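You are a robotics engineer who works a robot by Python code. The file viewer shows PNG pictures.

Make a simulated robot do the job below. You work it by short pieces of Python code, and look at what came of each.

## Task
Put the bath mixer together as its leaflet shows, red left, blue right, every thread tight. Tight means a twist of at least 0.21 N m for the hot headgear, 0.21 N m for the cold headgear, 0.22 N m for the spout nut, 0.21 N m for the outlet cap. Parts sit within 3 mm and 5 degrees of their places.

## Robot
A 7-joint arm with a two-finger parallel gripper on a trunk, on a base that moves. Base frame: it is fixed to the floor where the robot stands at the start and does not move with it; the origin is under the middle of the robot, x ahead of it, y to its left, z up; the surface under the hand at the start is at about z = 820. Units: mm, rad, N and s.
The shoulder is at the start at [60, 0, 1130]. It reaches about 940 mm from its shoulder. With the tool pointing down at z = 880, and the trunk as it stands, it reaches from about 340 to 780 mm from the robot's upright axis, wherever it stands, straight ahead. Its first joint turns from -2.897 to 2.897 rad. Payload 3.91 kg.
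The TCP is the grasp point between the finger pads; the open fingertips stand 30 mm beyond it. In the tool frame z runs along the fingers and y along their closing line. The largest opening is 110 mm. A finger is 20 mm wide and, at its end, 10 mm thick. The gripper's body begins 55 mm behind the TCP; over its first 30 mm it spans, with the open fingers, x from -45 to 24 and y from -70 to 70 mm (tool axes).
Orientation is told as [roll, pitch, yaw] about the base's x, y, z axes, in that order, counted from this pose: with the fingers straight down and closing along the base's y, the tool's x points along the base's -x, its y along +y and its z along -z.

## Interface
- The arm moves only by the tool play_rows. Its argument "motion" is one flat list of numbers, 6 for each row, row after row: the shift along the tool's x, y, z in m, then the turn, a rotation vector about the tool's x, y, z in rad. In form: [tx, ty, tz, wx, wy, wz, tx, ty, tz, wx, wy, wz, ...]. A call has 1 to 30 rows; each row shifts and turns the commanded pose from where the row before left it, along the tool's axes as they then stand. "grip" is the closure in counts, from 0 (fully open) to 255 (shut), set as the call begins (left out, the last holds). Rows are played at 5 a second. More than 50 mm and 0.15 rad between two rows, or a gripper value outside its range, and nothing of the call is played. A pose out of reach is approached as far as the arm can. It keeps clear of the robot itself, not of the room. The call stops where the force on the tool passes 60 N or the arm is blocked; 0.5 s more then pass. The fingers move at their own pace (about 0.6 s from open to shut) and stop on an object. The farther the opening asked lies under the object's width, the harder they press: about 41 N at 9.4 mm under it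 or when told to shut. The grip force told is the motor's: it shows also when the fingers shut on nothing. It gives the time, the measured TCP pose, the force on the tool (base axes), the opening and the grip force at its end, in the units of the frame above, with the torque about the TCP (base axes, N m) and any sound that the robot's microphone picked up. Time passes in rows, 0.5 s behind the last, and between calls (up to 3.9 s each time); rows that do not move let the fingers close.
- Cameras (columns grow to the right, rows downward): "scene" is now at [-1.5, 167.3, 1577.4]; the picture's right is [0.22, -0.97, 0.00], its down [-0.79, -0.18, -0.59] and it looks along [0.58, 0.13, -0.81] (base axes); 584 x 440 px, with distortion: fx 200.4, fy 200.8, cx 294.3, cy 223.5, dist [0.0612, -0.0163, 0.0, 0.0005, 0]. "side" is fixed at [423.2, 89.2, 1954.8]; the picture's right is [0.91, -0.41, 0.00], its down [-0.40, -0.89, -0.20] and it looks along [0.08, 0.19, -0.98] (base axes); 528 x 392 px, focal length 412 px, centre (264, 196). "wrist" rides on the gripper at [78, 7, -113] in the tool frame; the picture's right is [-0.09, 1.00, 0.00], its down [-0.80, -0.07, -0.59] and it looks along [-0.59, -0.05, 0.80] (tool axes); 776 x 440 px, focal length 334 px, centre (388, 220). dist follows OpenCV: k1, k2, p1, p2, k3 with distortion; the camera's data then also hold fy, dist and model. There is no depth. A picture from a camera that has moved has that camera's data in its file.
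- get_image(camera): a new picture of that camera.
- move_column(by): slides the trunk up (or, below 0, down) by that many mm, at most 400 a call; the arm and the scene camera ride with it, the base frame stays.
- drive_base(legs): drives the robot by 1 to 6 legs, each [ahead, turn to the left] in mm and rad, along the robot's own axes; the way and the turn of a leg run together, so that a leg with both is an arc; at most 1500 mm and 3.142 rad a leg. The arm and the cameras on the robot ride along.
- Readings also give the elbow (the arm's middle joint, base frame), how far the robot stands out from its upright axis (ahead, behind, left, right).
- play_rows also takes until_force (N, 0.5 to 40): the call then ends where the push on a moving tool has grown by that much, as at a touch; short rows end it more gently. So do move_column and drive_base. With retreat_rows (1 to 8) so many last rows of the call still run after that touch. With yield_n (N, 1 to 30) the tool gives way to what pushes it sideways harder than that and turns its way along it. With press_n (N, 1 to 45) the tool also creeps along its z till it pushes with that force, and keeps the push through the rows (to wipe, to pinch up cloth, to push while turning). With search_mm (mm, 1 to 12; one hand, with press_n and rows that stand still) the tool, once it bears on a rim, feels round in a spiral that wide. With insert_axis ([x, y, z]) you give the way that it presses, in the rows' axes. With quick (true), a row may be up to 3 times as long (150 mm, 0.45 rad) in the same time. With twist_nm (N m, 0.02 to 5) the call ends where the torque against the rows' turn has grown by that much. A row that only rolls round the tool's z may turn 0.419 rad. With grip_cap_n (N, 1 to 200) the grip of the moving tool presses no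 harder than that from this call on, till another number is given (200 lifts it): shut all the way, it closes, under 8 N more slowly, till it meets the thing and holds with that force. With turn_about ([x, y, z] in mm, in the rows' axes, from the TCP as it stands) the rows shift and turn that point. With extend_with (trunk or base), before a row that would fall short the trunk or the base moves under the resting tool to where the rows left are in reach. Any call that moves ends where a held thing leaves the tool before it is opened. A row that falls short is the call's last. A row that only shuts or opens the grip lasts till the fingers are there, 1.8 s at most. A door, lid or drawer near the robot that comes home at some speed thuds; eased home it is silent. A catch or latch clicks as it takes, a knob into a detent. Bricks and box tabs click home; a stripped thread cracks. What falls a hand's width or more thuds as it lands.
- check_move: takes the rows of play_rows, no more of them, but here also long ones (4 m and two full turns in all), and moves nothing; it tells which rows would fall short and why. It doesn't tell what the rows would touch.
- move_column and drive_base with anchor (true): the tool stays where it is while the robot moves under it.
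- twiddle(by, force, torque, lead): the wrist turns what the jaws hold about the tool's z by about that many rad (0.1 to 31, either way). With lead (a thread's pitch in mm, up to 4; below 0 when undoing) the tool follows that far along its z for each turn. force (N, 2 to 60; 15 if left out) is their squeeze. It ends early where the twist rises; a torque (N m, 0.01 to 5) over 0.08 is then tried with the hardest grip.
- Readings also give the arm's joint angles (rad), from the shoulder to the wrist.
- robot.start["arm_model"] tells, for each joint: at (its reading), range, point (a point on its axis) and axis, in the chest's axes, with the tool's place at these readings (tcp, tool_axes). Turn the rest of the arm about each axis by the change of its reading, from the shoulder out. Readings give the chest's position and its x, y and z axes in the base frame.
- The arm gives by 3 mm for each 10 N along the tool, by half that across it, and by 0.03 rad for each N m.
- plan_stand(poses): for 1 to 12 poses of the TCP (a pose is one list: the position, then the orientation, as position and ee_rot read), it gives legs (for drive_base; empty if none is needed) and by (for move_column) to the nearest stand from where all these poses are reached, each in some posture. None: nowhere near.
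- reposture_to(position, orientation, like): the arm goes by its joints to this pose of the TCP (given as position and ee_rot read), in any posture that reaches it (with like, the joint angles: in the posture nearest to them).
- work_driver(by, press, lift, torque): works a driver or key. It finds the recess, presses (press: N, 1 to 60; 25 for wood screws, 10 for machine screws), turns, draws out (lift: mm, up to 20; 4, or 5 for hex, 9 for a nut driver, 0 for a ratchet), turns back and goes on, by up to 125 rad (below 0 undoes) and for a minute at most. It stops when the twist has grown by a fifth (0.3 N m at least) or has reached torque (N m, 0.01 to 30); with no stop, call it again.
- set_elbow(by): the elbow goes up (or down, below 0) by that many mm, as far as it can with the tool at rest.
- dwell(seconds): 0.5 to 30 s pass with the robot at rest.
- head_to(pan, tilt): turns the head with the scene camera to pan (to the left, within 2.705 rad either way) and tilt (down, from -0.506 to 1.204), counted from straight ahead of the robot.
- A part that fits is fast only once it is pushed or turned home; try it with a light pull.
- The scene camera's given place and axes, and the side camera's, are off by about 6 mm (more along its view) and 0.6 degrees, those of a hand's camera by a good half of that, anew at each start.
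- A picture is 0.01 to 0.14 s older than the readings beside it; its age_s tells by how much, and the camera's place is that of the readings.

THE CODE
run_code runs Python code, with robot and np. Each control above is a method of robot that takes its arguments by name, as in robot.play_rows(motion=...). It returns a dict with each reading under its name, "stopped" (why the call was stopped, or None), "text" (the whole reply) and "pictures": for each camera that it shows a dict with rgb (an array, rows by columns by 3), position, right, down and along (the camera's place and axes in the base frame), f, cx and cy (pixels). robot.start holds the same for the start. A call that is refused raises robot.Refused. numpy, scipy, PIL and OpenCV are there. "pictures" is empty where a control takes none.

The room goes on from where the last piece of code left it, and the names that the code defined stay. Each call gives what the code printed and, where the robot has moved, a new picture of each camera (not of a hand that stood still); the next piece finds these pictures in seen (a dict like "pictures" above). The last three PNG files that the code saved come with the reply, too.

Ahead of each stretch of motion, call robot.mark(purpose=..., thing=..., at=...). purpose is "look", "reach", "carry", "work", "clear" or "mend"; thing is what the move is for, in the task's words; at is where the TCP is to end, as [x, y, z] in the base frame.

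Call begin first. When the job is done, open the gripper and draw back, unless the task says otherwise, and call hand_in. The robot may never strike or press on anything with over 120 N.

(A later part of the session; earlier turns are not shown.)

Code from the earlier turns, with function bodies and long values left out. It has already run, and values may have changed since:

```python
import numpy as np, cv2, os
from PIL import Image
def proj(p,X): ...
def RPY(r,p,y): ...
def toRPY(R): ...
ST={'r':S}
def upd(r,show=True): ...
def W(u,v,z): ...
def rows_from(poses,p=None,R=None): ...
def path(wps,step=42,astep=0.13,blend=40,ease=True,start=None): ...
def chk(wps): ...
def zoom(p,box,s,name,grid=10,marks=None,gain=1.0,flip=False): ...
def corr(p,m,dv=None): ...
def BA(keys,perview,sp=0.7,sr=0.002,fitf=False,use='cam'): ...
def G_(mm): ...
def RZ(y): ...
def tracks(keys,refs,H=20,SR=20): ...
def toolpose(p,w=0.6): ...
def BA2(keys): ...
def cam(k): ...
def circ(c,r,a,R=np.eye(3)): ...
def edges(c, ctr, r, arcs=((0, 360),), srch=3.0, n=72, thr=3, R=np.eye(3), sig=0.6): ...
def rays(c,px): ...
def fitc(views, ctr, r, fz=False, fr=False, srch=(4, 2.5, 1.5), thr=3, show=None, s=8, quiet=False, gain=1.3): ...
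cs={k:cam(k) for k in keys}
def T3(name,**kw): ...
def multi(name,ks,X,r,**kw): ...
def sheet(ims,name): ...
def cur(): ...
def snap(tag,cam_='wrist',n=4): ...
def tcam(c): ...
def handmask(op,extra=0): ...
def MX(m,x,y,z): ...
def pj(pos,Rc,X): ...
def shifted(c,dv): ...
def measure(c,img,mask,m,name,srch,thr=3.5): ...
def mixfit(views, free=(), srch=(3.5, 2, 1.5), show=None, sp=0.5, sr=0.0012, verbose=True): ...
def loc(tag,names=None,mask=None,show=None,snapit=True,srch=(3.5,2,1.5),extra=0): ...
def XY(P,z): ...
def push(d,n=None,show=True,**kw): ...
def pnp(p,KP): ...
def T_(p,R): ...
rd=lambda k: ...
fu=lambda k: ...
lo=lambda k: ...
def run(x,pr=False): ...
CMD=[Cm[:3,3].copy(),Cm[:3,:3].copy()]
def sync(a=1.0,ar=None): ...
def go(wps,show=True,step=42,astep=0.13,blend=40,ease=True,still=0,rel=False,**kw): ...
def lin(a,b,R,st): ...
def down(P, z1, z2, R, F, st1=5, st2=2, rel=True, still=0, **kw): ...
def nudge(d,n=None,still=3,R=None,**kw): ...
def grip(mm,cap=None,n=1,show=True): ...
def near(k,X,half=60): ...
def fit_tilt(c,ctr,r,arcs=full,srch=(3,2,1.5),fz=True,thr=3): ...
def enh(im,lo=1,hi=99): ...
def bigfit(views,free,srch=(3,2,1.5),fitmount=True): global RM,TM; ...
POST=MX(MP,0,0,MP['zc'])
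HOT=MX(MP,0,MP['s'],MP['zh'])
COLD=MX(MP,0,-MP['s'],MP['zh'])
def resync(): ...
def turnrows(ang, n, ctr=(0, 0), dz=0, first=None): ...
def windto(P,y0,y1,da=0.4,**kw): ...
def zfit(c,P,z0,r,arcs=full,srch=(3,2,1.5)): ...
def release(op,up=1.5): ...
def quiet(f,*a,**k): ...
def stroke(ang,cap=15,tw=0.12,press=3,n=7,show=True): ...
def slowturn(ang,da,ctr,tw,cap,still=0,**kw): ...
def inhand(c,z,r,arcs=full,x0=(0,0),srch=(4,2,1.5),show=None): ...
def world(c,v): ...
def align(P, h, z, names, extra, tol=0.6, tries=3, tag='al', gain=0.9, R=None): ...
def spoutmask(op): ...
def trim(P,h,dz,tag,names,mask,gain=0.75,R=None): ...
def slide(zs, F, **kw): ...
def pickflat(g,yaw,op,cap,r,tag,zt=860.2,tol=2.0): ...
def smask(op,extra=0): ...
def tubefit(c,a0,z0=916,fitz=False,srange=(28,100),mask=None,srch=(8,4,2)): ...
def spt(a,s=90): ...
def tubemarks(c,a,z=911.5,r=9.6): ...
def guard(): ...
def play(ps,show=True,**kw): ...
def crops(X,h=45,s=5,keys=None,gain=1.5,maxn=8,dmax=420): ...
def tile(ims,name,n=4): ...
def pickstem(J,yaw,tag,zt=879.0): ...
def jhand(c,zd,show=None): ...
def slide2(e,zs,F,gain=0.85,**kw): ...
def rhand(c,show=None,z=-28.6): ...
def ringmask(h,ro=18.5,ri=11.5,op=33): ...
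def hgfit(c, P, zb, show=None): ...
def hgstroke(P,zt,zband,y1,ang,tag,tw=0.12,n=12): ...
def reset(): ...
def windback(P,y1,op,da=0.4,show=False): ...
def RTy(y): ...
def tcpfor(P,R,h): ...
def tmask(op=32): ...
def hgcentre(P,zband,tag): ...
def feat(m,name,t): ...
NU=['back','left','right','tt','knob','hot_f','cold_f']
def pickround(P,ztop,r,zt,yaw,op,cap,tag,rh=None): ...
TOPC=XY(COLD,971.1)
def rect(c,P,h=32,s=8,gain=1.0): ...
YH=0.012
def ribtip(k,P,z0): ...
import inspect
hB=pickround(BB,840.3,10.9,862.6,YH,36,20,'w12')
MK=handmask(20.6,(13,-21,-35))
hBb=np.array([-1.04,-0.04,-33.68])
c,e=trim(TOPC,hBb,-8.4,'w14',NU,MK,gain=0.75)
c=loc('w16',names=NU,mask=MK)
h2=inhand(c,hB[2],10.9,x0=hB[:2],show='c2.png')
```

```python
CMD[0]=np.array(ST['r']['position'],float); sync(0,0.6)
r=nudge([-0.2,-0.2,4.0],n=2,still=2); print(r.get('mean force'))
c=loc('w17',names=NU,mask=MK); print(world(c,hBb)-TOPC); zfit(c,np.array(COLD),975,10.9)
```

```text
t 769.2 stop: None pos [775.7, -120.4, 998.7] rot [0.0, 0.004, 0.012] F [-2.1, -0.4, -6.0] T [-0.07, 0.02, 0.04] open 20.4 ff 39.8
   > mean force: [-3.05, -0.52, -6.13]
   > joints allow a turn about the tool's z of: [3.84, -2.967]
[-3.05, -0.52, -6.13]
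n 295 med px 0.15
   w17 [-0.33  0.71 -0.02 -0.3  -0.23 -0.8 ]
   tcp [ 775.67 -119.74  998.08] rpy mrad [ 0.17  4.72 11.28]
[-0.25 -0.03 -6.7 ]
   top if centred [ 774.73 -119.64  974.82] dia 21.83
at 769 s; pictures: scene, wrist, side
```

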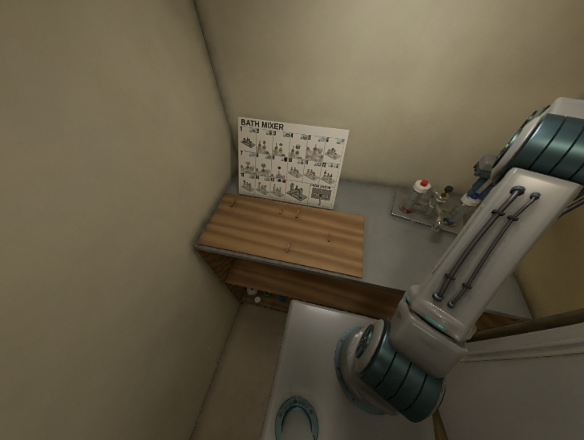

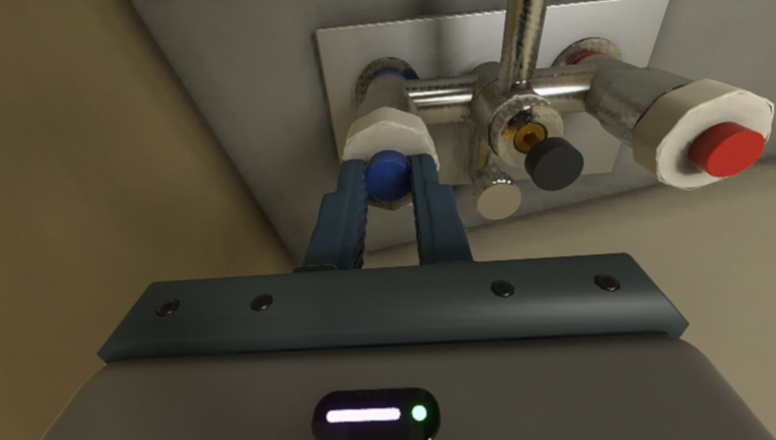

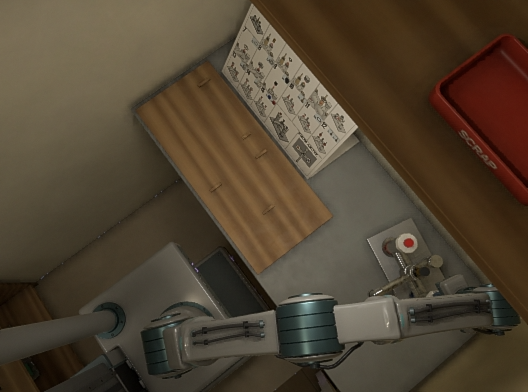

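```python
robot.mark(purpose='clear',thing='blue button',at=[float(COLD[0]),float(COLD[1]),1034.0])
nudge([0,0,0],n=1,still=0,grip=G_(40),show=False)
sync(0.8,0.7)
go([(XY(COLD,1034),RZ(YH))],step=20)
c=loc('w18',names=NU,mask=handmask(40))
Image.fromarray(c['rgb']).resize((1552,880),Image.LANCZOS).save('w18.png')
print('blue'); zfit(c,np.array(COLD),975,10.9)
print('red'); zfit(c,np.array(HOT),975,10.9)
print('knob'); zfit(c,np.array(POST),976,10.9)
```

```text
t 771.3 stop: None pos [775.0, -118.0, 1035.4] rot [0.006, -0.003, 0.011] F [-0.6, -0.8, 0.2] T [0.03, -0.01, 0.0] open 40.3 ff 0.1
   > joints allow a turn about the tool's z of: [3.665, -2.967]
   meas-aim [0.27 1.76 1.4 ] [ 6.03 -2.93 -0.99] q [0.407, 0.688, -0.187, 1.173, 0.129, 1.29, -0.372]
n 326 med px 0.18
   w18 [-0.64  0.07  0.09 -0.66  0.44 -0.12]
   tcp [ 774.2  -118.66 1035.09] rpy mrad [ 4.91 -3.01 10.56]
blue
   top if centred [ 774.74 -119.61  975.13] dia 21.69
red
   top if centred [772.98  30.16 975.26] dia 21.46
knob
   top if centred [773.83 -44.8  976.31] dia 21.47
at 771 s; pictures: scene, wrist, side, w18.png
```

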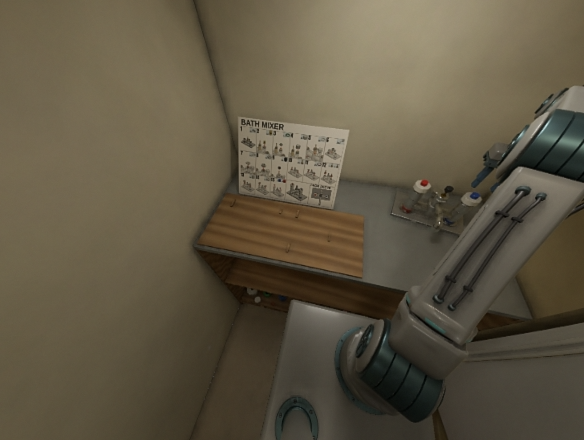

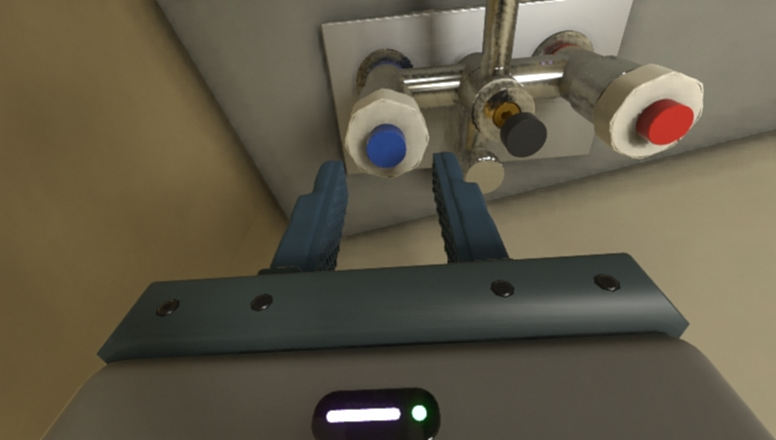

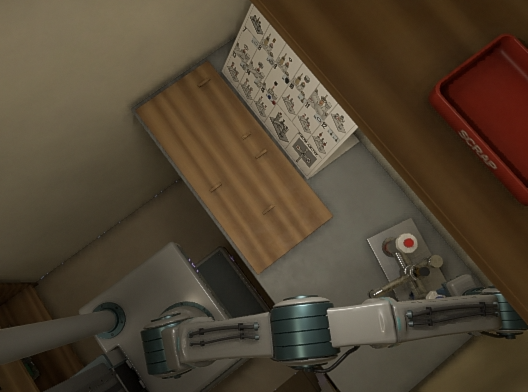

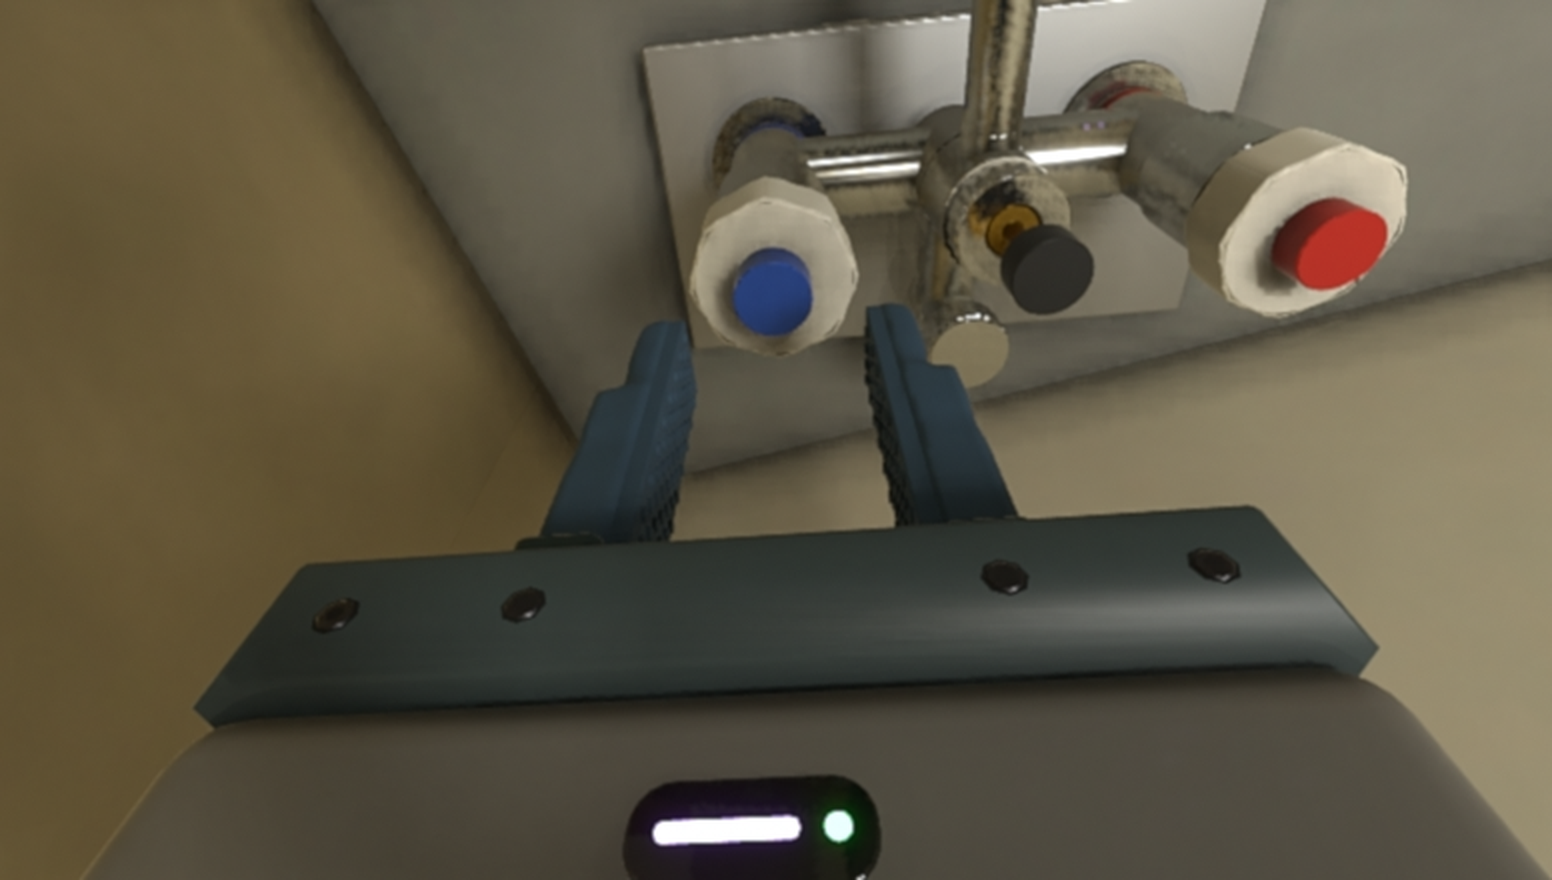

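```python
sync(0,0.7)
robot.mark(purpose='clear',thing='bath mixer',at=[590.0,150.0,1050.0])
wps=[(np.array([715.,-70.,1046.]),RZ(YH)),(np.array([590.,150.,1050.]),RZ(YH))]
t=chk(wps); print(t); assert 'every row' in t
go(wps,grip=0)
ps=snap('fin_side','side',n=8); pc=snap('fin_scene','scene',n=8)
a=zoom(ps,(350,200,480,330),6,None,grid=0,gain=1.4); b=zoom(pc,(380,150,510,280),6,None,grid=0,gain=1.4)
Image.fromarray(np.hstack([a,b])).save('final.png')
import os; print(sorted(f for f in os.listdir('.') if f.endswith('.png')))
```

```text
every row is in reach
t 773.6 stop: None pos [590.1, 150.6, 1051.4] rot [-0.002, 0.0, 0.011] F [-0.2, 0.8, 0.0] T [0.05, 0.0, 0.0] open 110.1 ff 0.0
   > joints allow a turn about the tool's z of: [2.793, -3.316]
   meas-aim [0.1 0.6 1.4] [-2.   -0.02 -1.  ] q [-0.072, 0.159, -0.068, 1.939, 0.012, 1.044, 0.213]
['a.png', 'b.png', 'btn_crops.png', 'btn_fit.png', 'c.png', 'c1.png', 'c2.png', 'cmp_handles.png', 'final.png', 'k_scene.png', 'k_side.png', 'k_wrist.png', 'leaf.png', 't.png', 'w1.png', 'w10.png', 'w18.png', 'w4.png']
at 774 s; pictures: scene, wrist, side, final.png
```

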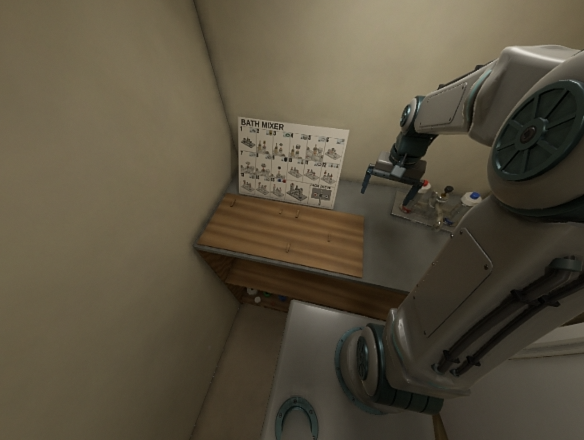

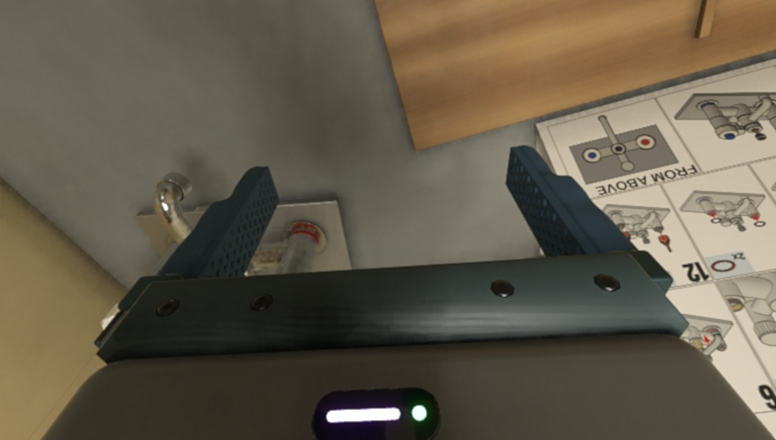

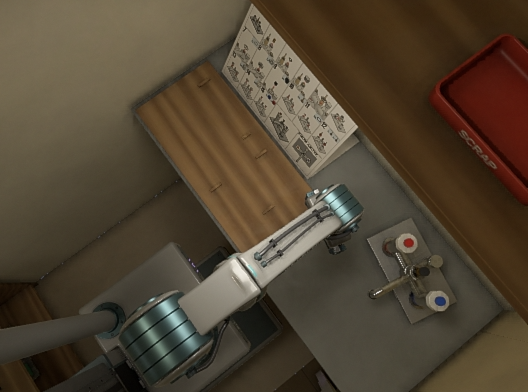

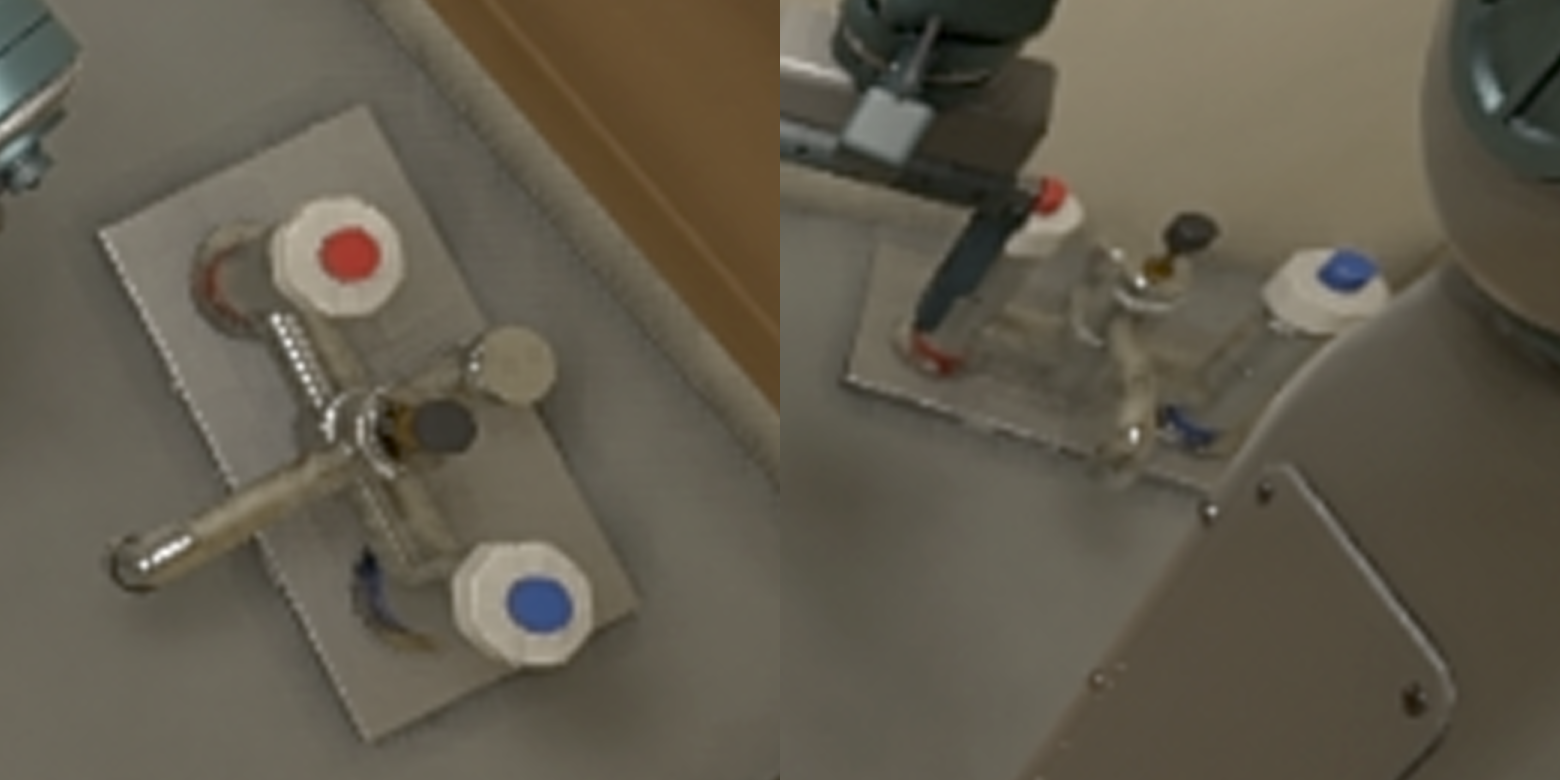

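```python
c=snap('w19')
a=zoom(c,(540,60,776,210),4,None,grid=0,flip=True)
# spout direction in the last wrist view: rectify at the height of the spout's axis
P=np.array([POST[0]-45,POST[1],914.0]); im=rect(cs['w18'],P,h=50,s=6,gain=1.2)
ax=np.r_[COLD[:2]-HOT[:2]]; ax/=np.linalg.norm(ax); n=np.array([ax[1],-ax[0]]); n*=-np.sign(n[0])
for s in np.arange(20,100,5):
    q=POST[:2]+n*s; cv2.circle(im,(int((P[1]-q[1]+50)*6),int((P[0]-q[0]+50)*6)),2,(0,255,255),-1)
Image.fromarray(np.hstack([a[:600],im[:600]])).save('final2.png')
Image.fromarray(zoom(c,(130,150,230,250),7,None,grid=0,marks=[proj(c,np.array([np.r_[POST[:2]+n*s,914.] for s in np.arange(20,120,5)]))])).save('final3.png')
```

```text
at 774 s; pictures: final2.png, final3.png
```

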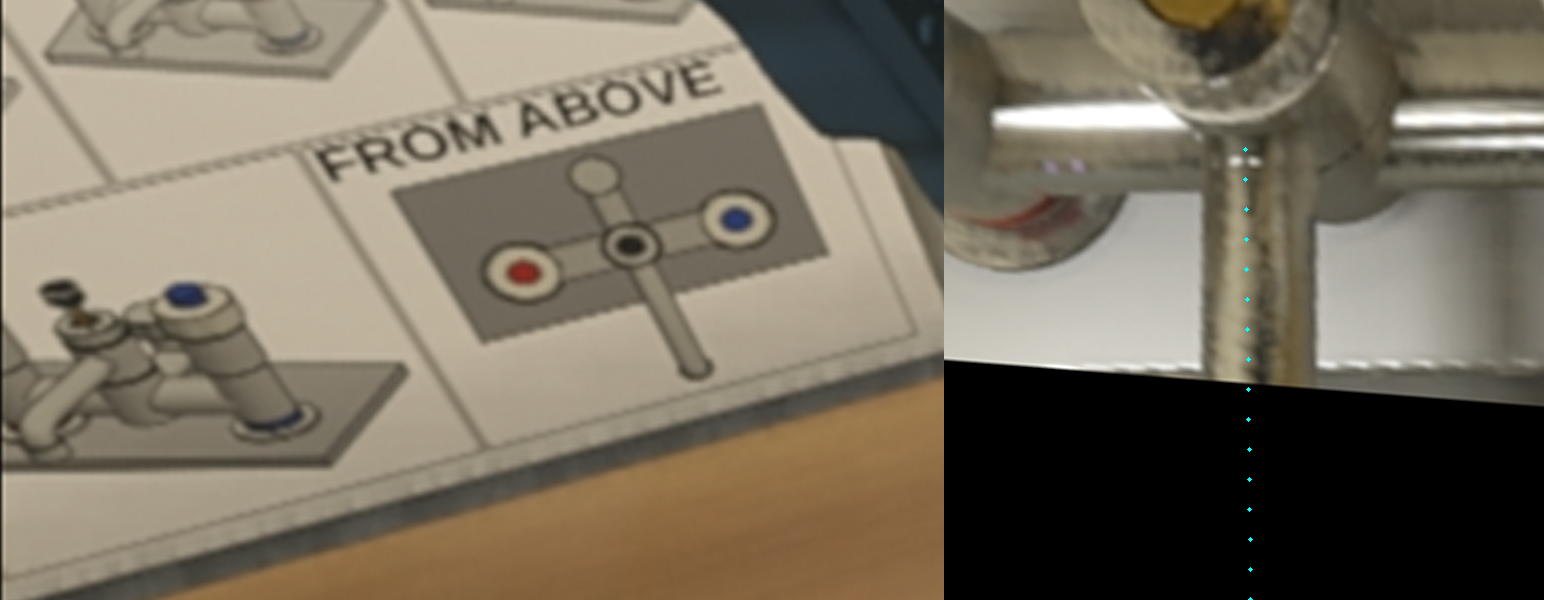

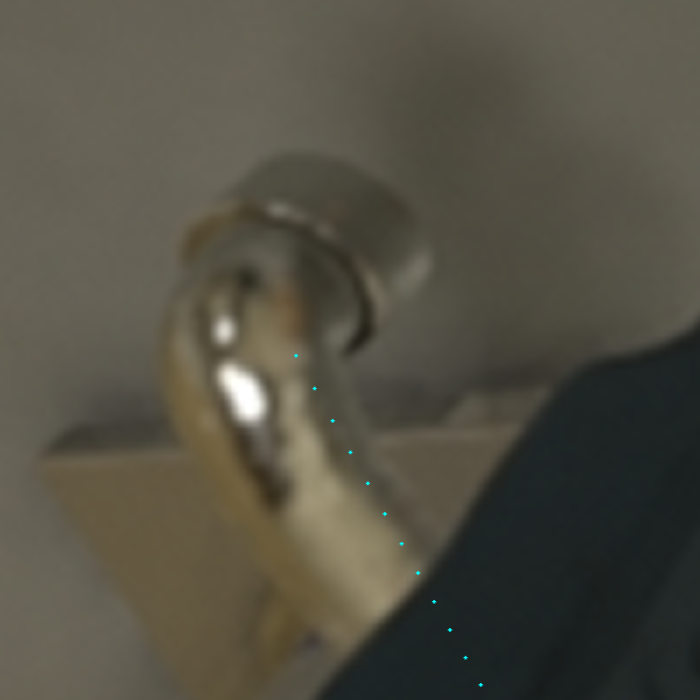

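View /workdir/runs/start0/leaf.png

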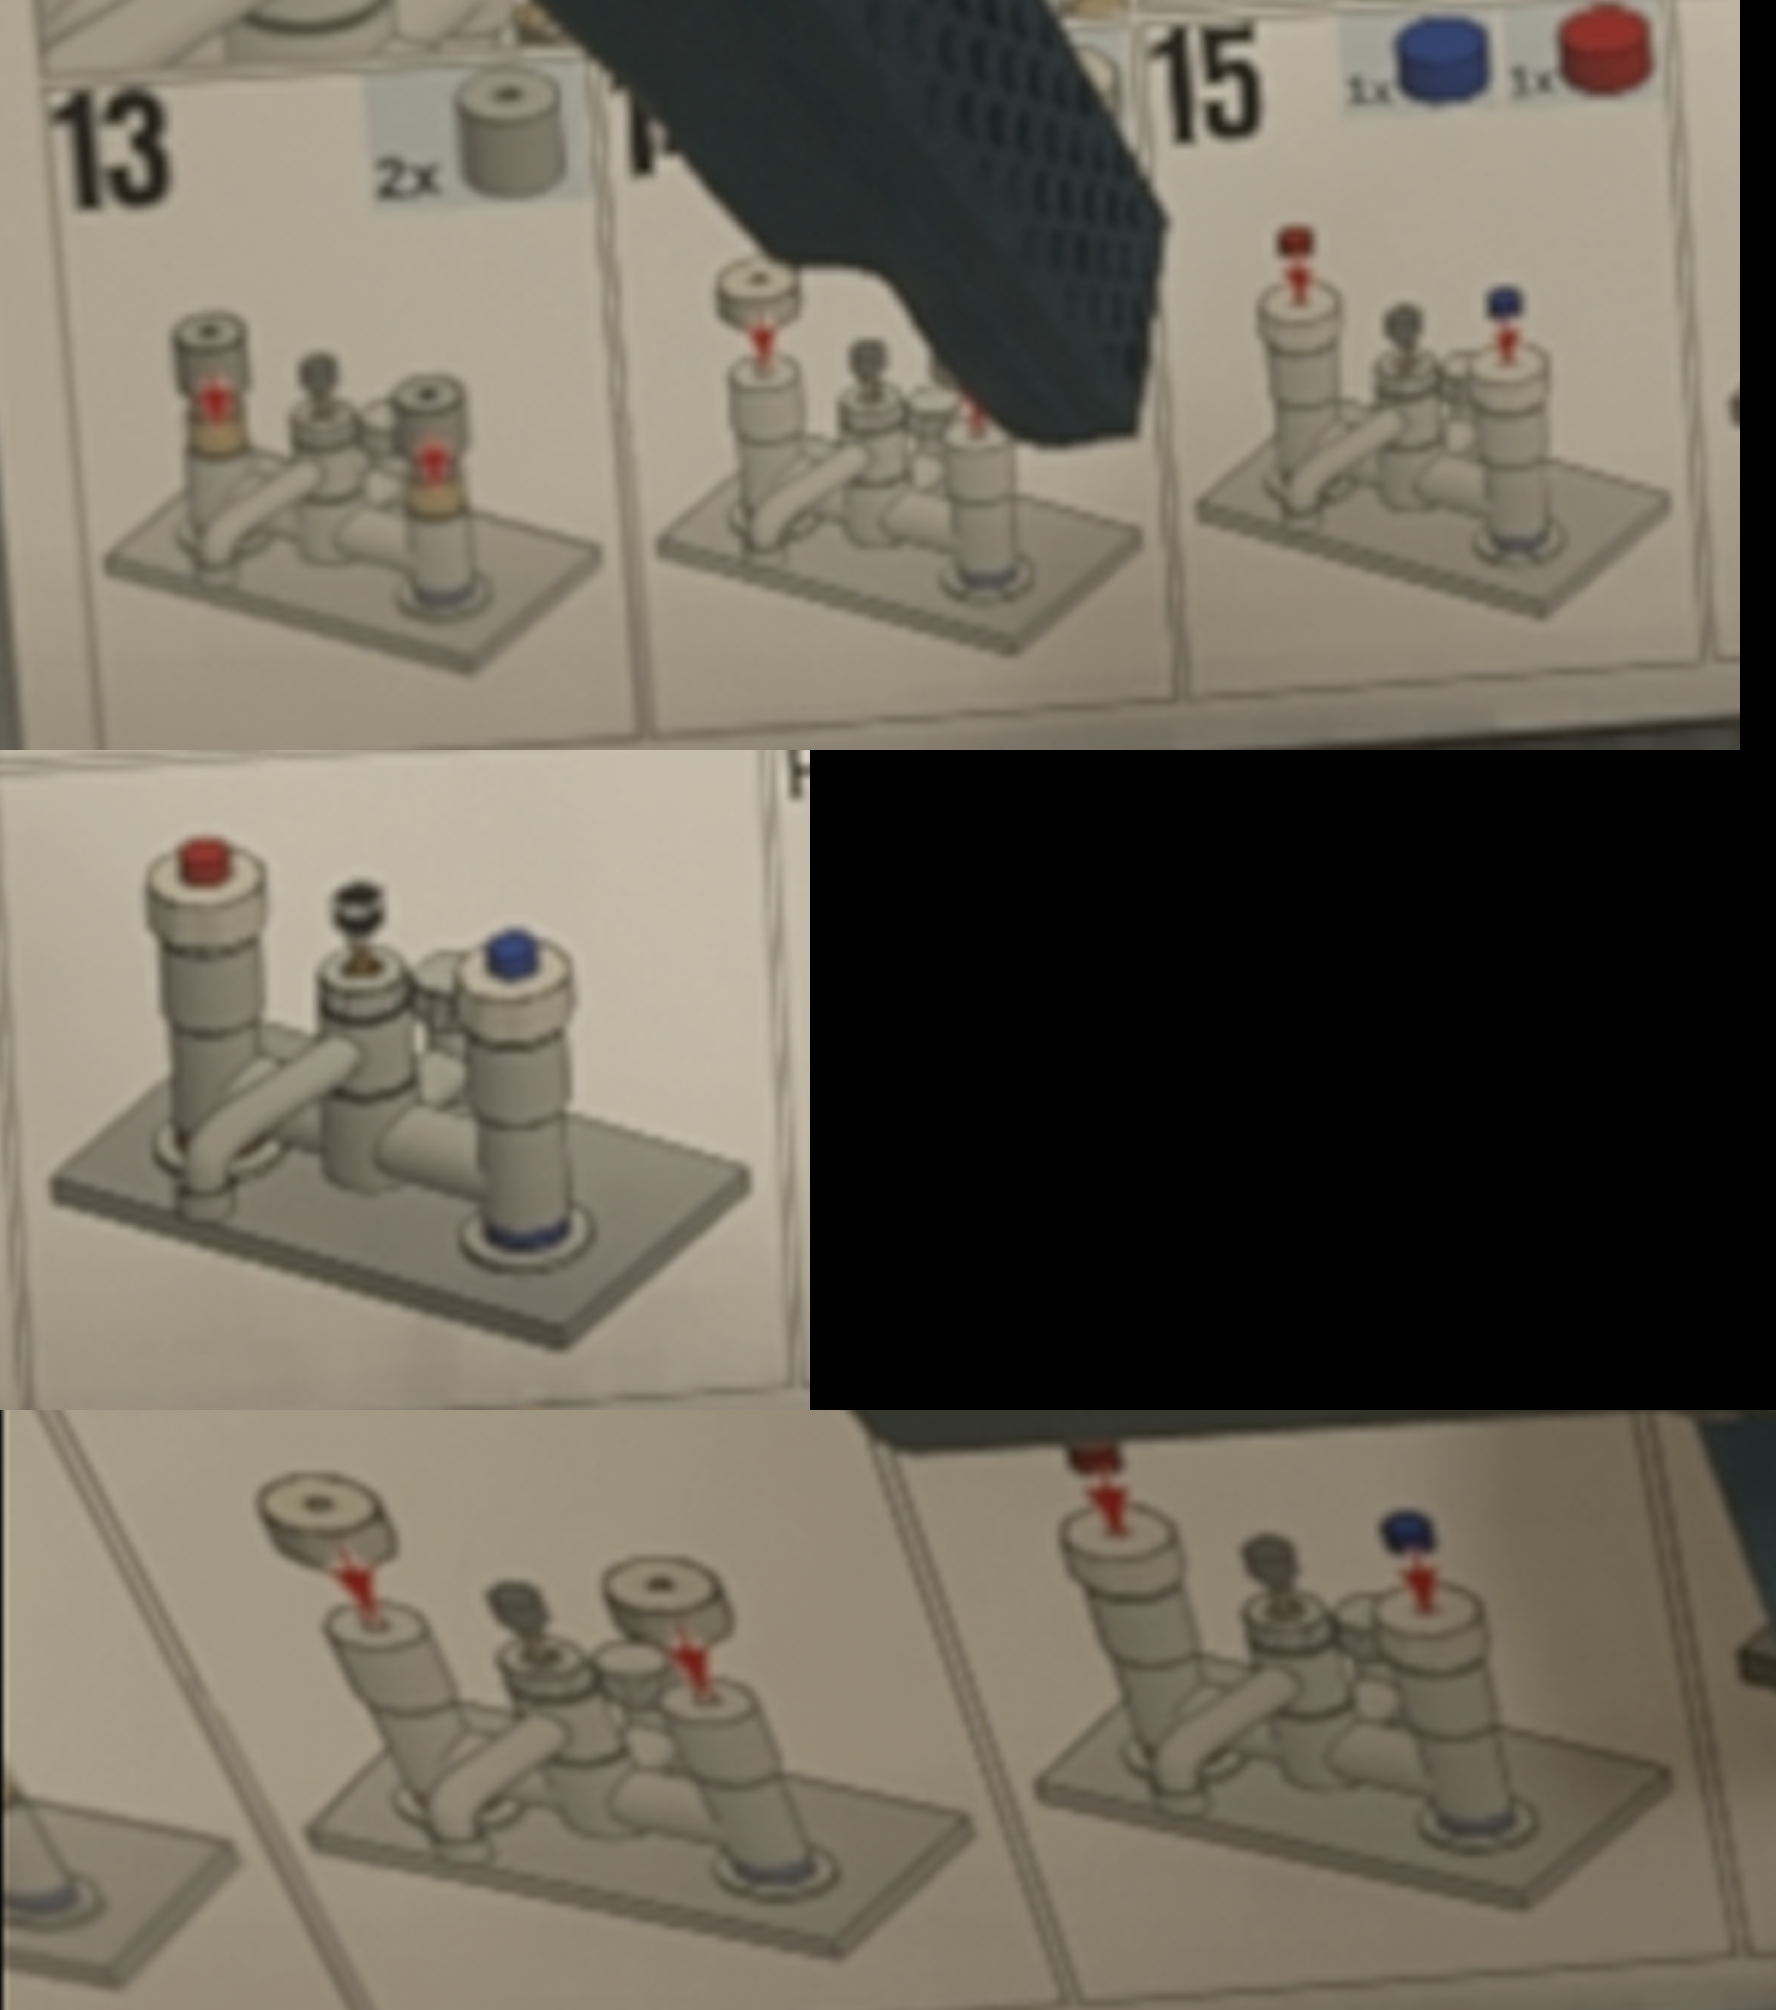

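```python
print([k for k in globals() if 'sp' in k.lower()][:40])
ks=['w1','w4','w10','w13','w18','v7','w19']
for k in ks: print(k,cs[k]['position'])
def vrect(c,s0=10,s1=150,z0=860,z1=945,sc=5,off=0):
    S,Zz=np.meshgrid(np.arange(s0,s1,1/sc),np.arange(z1,z0,-1/sc))
    pts=np.c_[POST[0]+n[0]*S.ravel()+off*ax[0],POST[1]+n[1]*S.ravel()+off*ax[1],Zz.ravel()]; q=proj(c,pts).astype(np.float32)
    im=cv2.remap(c['rgb'],q[:,0].reshape(S.shape),q[:,1].reshape(S.shape),cv2.INTER_CUBIC).copy()
    for z in range(z0+10,z1,10):
        cv2.line(im,(0,(z1-z)*sc),(im.shape[1],(z1-z)*sc),(0,255,255),1); cv2.putText(im,str(z),(2,(z1-z)*sc-2),0,0.4,(0,255,0),1)
    for s in range(s0+10,s1,20): cv2.putText(im,str(s),((s-s0)*sc,12),0,0.4,(0,255,0),1)
    return im
ims=[vrect(cs[k]) for k in ['w10','w18','w19','w1']]
for im,k in zip(ims,['w10','w18','w19','w1']): cv2.putText(im,k,(600,410),0,0.8,(255,255,0),2)
Image.fromarray(np.vstack([np.hstack(ims[:2]),np.hstack(ims[2:])])).save('spout_side.png')
```

```text
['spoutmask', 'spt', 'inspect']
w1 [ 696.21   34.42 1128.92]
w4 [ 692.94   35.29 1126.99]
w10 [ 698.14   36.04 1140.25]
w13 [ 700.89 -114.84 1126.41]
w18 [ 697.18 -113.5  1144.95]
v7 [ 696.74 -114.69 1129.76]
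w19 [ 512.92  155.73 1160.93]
at 774 s; pictures: spout_side.png
```

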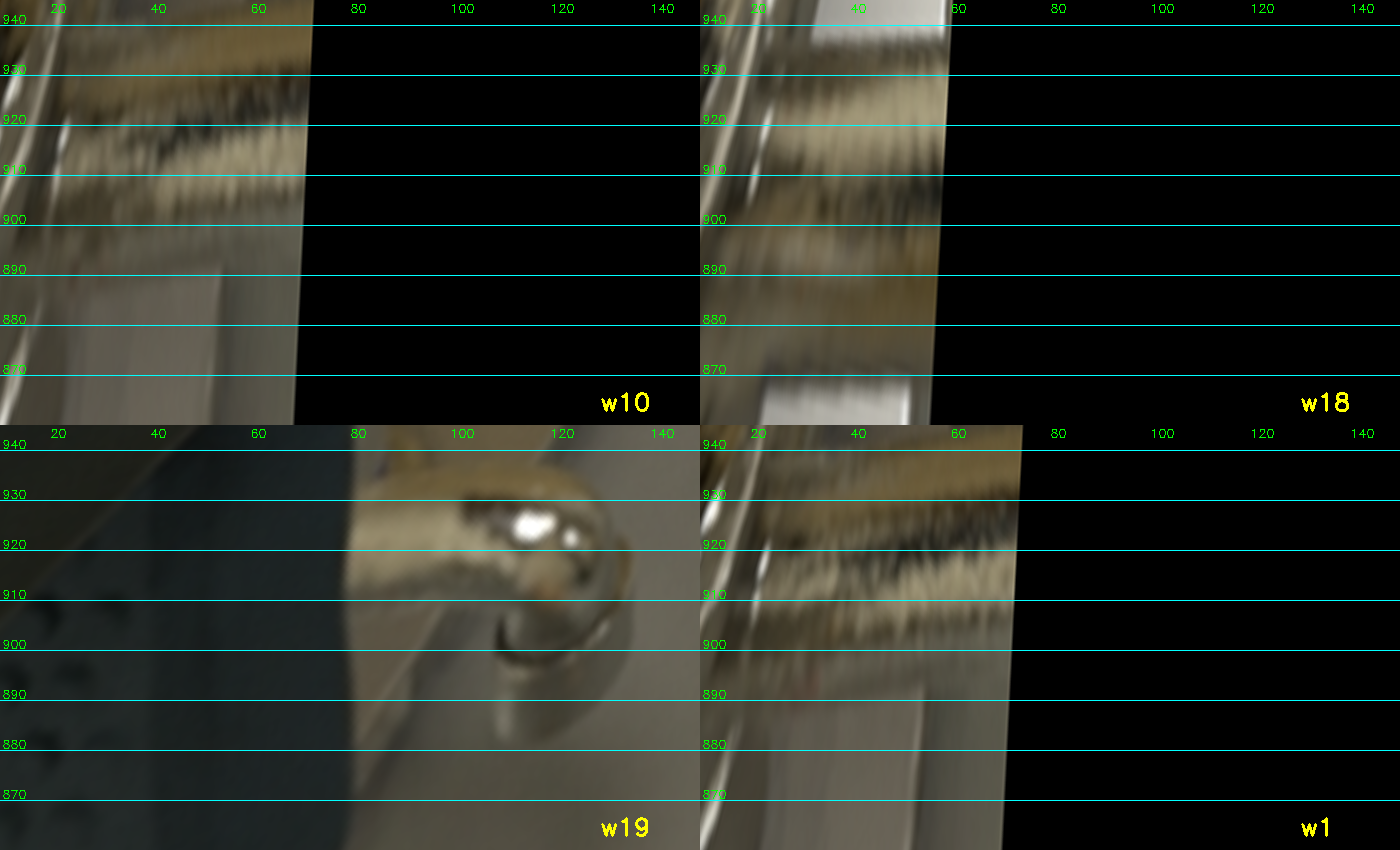

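```python
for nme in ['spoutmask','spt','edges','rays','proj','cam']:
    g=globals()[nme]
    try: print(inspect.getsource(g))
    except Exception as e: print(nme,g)
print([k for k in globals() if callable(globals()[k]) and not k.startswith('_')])
P60=np.r_[POST[:2]+n*55,914.]
L=[]
for k,c in cs.items():
    d=(P60-c['position'])@c['along']
    if d<30: continue
    q=proj(c,P60)
    if 5<q[0]<770 and 2<q[1]<250 and np.linalg.norm(P60-c['position'])<400: L.append((k,c['position'].round(0).tolist(),q.round(0).tolist()))
for l in L: print(l)
```

```text
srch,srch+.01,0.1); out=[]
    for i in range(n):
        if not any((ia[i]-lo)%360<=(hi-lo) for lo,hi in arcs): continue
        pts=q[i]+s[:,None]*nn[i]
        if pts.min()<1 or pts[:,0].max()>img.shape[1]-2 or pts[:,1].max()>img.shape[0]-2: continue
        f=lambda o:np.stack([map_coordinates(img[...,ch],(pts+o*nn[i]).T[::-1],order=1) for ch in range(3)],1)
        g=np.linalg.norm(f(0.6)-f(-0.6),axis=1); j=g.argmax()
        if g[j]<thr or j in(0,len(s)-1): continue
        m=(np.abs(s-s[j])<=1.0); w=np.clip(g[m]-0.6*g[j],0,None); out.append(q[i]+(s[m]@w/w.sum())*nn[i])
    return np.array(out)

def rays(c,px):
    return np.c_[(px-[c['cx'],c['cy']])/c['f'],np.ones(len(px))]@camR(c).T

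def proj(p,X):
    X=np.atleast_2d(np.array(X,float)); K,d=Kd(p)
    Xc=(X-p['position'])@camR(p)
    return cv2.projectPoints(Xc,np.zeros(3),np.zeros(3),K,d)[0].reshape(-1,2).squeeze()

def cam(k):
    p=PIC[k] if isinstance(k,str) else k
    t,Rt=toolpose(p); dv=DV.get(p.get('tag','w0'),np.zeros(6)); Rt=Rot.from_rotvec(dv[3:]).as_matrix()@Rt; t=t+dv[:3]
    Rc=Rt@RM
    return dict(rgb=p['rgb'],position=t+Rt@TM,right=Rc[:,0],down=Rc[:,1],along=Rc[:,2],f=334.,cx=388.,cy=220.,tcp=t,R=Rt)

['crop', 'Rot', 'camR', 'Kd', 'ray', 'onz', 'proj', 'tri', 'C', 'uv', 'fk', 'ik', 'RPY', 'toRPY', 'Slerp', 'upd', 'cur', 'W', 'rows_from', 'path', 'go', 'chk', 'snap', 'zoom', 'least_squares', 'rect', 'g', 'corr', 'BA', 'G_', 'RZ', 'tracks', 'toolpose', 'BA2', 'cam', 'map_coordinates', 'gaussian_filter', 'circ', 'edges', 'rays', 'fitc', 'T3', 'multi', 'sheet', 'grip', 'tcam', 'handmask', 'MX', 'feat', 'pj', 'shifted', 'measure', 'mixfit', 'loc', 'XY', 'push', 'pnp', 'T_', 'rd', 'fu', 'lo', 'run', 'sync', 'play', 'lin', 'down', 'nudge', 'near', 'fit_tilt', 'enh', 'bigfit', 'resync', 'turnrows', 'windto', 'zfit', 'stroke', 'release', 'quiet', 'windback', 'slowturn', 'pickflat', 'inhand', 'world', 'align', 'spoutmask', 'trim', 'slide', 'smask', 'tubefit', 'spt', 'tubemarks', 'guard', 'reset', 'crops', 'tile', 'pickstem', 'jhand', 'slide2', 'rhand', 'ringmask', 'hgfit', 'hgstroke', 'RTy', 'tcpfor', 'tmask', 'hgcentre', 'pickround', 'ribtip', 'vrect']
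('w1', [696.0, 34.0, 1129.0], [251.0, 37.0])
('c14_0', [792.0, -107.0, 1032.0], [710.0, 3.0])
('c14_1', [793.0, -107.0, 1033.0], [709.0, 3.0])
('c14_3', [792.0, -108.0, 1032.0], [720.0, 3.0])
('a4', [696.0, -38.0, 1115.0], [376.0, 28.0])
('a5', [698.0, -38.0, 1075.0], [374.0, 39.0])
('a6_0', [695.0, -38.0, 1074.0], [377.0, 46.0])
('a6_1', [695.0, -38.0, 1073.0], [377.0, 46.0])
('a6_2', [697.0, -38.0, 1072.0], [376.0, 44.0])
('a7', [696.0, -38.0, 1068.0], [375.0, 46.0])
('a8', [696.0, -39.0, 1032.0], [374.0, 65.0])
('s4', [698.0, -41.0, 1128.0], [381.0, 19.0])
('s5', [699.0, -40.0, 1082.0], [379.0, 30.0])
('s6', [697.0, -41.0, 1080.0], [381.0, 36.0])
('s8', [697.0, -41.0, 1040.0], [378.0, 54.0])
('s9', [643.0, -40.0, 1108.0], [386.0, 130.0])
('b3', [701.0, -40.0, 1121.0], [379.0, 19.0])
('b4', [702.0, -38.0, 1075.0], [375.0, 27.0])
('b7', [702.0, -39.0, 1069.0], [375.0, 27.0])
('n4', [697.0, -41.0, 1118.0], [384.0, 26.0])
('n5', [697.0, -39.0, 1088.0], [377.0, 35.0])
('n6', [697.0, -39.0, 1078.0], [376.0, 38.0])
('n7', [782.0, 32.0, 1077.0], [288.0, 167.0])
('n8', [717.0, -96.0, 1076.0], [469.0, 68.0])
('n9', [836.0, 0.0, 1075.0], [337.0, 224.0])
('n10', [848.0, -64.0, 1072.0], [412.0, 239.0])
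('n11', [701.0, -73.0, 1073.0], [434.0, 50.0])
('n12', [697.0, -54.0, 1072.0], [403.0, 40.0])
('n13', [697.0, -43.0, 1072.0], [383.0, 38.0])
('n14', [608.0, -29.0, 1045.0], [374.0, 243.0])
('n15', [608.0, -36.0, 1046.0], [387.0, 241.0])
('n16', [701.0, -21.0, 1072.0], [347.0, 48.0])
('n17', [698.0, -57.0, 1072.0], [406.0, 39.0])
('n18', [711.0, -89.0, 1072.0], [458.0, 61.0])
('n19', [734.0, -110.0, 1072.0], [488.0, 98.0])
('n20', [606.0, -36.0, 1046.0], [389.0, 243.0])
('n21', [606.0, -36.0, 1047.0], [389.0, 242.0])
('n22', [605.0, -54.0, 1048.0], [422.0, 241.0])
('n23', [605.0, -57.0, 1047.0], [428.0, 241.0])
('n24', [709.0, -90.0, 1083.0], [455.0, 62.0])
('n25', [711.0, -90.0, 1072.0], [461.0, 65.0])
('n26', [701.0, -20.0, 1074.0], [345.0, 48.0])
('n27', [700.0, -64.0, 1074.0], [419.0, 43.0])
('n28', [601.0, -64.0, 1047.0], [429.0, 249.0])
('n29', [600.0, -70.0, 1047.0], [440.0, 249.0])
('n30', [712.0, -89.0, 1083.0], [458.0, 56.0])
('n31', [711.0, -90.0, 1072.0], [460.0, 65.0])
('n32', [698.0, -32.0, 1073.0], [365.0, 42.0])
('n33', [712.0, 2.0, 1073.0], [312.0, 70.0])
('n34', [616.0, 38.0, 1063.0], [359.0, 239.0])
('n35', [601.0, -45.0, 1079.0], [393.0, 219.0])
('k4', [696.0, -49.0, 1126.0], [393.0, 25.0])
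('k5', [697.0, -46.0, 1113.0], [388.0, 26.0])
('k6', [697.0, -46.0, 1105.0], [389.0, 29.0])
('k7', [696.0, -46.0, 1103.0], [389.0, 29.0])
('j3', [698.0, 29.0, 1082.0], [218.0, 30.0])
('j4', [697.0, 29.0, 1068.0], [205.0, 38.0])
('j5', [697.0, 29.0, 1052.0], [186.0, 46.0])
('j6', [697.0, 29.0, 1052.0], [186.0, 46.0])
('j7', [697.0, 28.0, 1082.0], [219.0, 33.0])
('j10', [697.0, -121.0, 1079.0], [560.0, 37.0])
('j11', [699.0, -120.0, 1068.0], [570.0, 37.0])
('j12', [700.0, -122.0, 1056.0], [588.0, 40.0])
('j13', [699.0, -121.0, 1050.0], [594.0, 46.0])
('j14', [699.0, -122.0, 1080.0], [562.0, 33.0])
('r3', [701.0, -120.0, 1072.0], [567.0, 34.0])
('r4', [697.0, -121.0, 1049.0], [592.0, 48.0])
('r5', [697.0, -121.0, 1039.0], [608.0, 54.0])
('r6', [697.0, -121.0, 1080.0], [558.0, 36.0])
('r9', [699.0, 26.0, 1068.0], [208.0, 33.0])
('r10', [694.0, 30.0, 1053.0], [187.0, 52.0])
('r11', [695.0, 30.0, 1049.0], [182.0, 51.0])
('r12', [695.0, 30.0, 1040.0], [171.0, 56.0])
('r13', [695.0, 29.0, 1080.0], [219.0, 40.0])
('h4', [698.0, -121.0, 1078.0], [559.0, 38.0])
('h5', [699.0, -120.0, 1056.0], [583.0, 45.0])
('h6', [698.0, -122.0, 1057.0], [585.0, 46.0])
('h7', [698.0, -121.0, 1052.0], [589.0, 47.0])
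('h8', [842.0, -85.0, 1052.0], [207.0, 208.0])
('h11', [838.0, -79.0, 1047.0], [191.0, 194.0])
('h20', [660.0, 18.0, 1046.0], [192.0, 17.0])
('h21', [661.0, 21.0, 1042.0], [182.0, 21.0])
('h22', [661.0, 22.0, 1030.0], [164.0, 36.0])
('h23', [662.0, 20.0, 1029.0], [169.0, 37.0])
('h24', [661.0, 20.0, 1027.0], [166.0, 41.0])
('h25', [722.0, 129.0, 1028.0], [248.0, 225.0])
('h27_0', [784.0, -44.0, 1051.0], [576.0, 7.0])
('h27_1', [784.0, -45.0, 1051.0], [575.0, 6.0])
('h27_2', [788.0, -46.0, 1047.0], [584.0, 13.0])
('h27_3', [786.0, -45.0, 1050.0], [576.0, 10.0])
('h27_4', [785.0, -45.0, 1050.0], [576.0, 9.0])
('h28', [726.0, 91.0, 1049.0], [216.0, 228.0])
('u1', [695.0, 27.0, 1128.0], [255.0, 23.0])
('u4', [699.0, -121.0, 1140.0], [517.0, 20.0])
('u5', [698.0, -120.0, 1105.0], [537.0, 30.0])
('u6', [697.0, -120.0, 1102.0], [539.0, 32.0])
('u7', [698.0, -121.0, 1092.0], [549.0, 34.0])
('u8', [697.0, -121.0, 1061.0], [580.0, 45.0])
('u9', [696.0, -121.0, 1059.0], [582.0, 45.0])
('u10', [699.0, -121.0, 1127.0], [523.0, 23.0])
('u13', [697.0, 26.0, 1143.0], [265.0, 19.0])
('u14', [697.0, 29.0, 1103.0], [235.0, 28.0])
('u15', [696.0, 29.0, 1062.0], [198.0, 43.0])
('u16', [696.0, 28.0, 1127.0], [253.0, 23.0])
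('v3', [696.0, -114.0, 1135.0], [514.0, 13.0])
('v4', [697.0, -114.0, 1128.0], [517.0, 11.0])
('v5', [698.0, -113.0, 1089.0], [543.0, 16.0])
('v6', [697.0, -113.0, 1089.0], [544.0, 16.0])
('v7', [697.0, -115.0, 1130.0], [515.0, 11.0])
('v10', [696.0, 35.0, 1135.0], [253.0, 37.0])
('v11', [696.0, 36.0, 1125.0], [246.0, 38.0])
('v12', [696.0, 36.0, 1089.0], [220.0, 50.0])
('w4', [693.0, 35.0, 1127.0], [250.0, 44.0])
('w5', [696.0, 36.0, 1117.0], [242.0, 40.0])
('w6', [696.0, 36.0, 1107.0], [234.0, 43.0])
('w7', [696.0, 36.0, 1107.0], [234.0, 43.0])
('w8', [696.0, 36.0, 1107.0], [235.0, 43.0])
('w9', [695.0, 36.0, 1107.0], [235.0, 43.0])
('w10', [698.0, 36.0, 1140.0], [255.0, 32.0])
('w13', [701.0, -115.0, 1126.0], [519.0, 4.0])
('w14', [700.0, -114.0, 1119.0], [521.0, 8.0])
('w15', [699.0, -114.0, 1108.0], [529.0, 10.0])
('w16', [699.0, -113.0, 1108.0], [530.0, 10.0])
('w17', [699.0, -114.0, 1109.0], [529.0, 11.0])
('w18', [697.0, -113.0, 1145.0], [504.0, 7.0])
at 774 s; pictures: none, as the robot has not moved
```

```python
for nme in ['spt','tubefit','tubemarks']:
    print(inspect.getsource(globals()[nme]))
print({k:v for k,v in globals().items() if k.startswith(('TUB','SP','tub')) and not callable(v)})
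ims=[]
for k in ['n35','k4','k7']:
    im=rect(cs[k],np.array([POST[0]-65,POST[1],914.0]),h=75,s=3,gain=1.2).copy()
    for s in np.arange(20,135,5):
        q=POST[:2]+n*s; cv2.circle(im,(int((POST[1]-q[1]+75)*3),int((POST[0]-65-q[0]+75)*3)),1,(0,255,255),-1)
    ims.append(im)
Image.fromarray(np.hstack(ims)).save('spout_old.png')
```

```text
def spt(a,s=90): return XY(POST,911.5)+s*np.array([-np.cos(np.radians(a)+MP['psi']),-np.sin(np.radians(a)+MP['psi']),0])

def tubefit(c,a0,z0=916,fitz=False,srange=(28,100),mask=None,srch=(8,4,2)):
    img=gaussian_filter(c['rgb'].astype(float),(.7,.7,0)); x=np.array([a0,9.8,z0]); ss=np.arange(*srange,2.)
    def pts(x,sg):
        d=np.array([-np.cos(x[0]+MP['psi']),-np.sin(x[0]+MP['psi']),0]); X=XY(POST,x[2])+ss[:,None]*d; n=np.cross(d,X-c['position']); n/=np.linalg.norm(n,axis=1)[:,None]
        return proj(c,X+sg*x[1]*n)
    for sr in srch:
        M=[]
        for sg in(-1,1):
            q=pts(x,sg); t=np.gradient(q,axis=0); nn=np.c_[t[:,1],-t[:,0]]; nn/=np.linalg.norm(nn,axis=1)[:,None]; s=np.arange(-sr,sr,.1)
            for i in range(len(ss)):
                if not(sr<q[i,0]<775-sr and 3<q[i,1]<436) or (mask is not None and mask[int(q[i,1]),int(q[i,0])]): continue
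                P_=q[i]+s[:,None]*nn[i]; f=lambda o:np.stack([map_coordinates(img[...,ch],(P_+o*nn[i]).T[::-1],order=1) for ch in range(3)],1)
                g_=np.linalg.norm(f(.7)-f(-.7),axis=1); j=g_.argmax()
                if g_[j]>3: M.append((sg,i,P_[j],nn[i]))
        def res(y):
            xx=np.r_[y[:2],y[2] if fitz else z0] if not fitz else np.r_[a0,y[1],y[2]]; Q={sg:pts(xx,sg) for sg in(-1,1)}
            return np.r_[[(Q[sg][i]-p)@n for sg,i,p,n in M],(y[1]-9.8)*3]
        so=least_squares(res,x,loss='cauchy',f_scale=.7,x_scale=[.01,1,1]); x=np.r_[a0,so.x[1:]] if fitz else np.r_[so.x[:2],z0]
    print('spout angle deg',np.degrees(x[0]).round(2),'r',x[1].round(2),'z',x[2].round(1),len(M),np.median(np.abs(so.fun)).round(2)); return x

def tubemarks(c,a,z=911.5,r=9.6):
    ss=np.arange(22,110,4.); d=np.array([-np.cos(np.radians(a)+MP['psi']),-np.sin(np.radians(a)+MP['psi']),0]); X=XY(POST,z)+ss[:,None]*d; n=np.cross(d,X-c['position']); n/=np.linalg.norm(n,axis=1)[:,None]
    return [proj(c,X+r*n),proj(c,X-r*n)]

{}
at 774 s; pictures: spout_old.png
```

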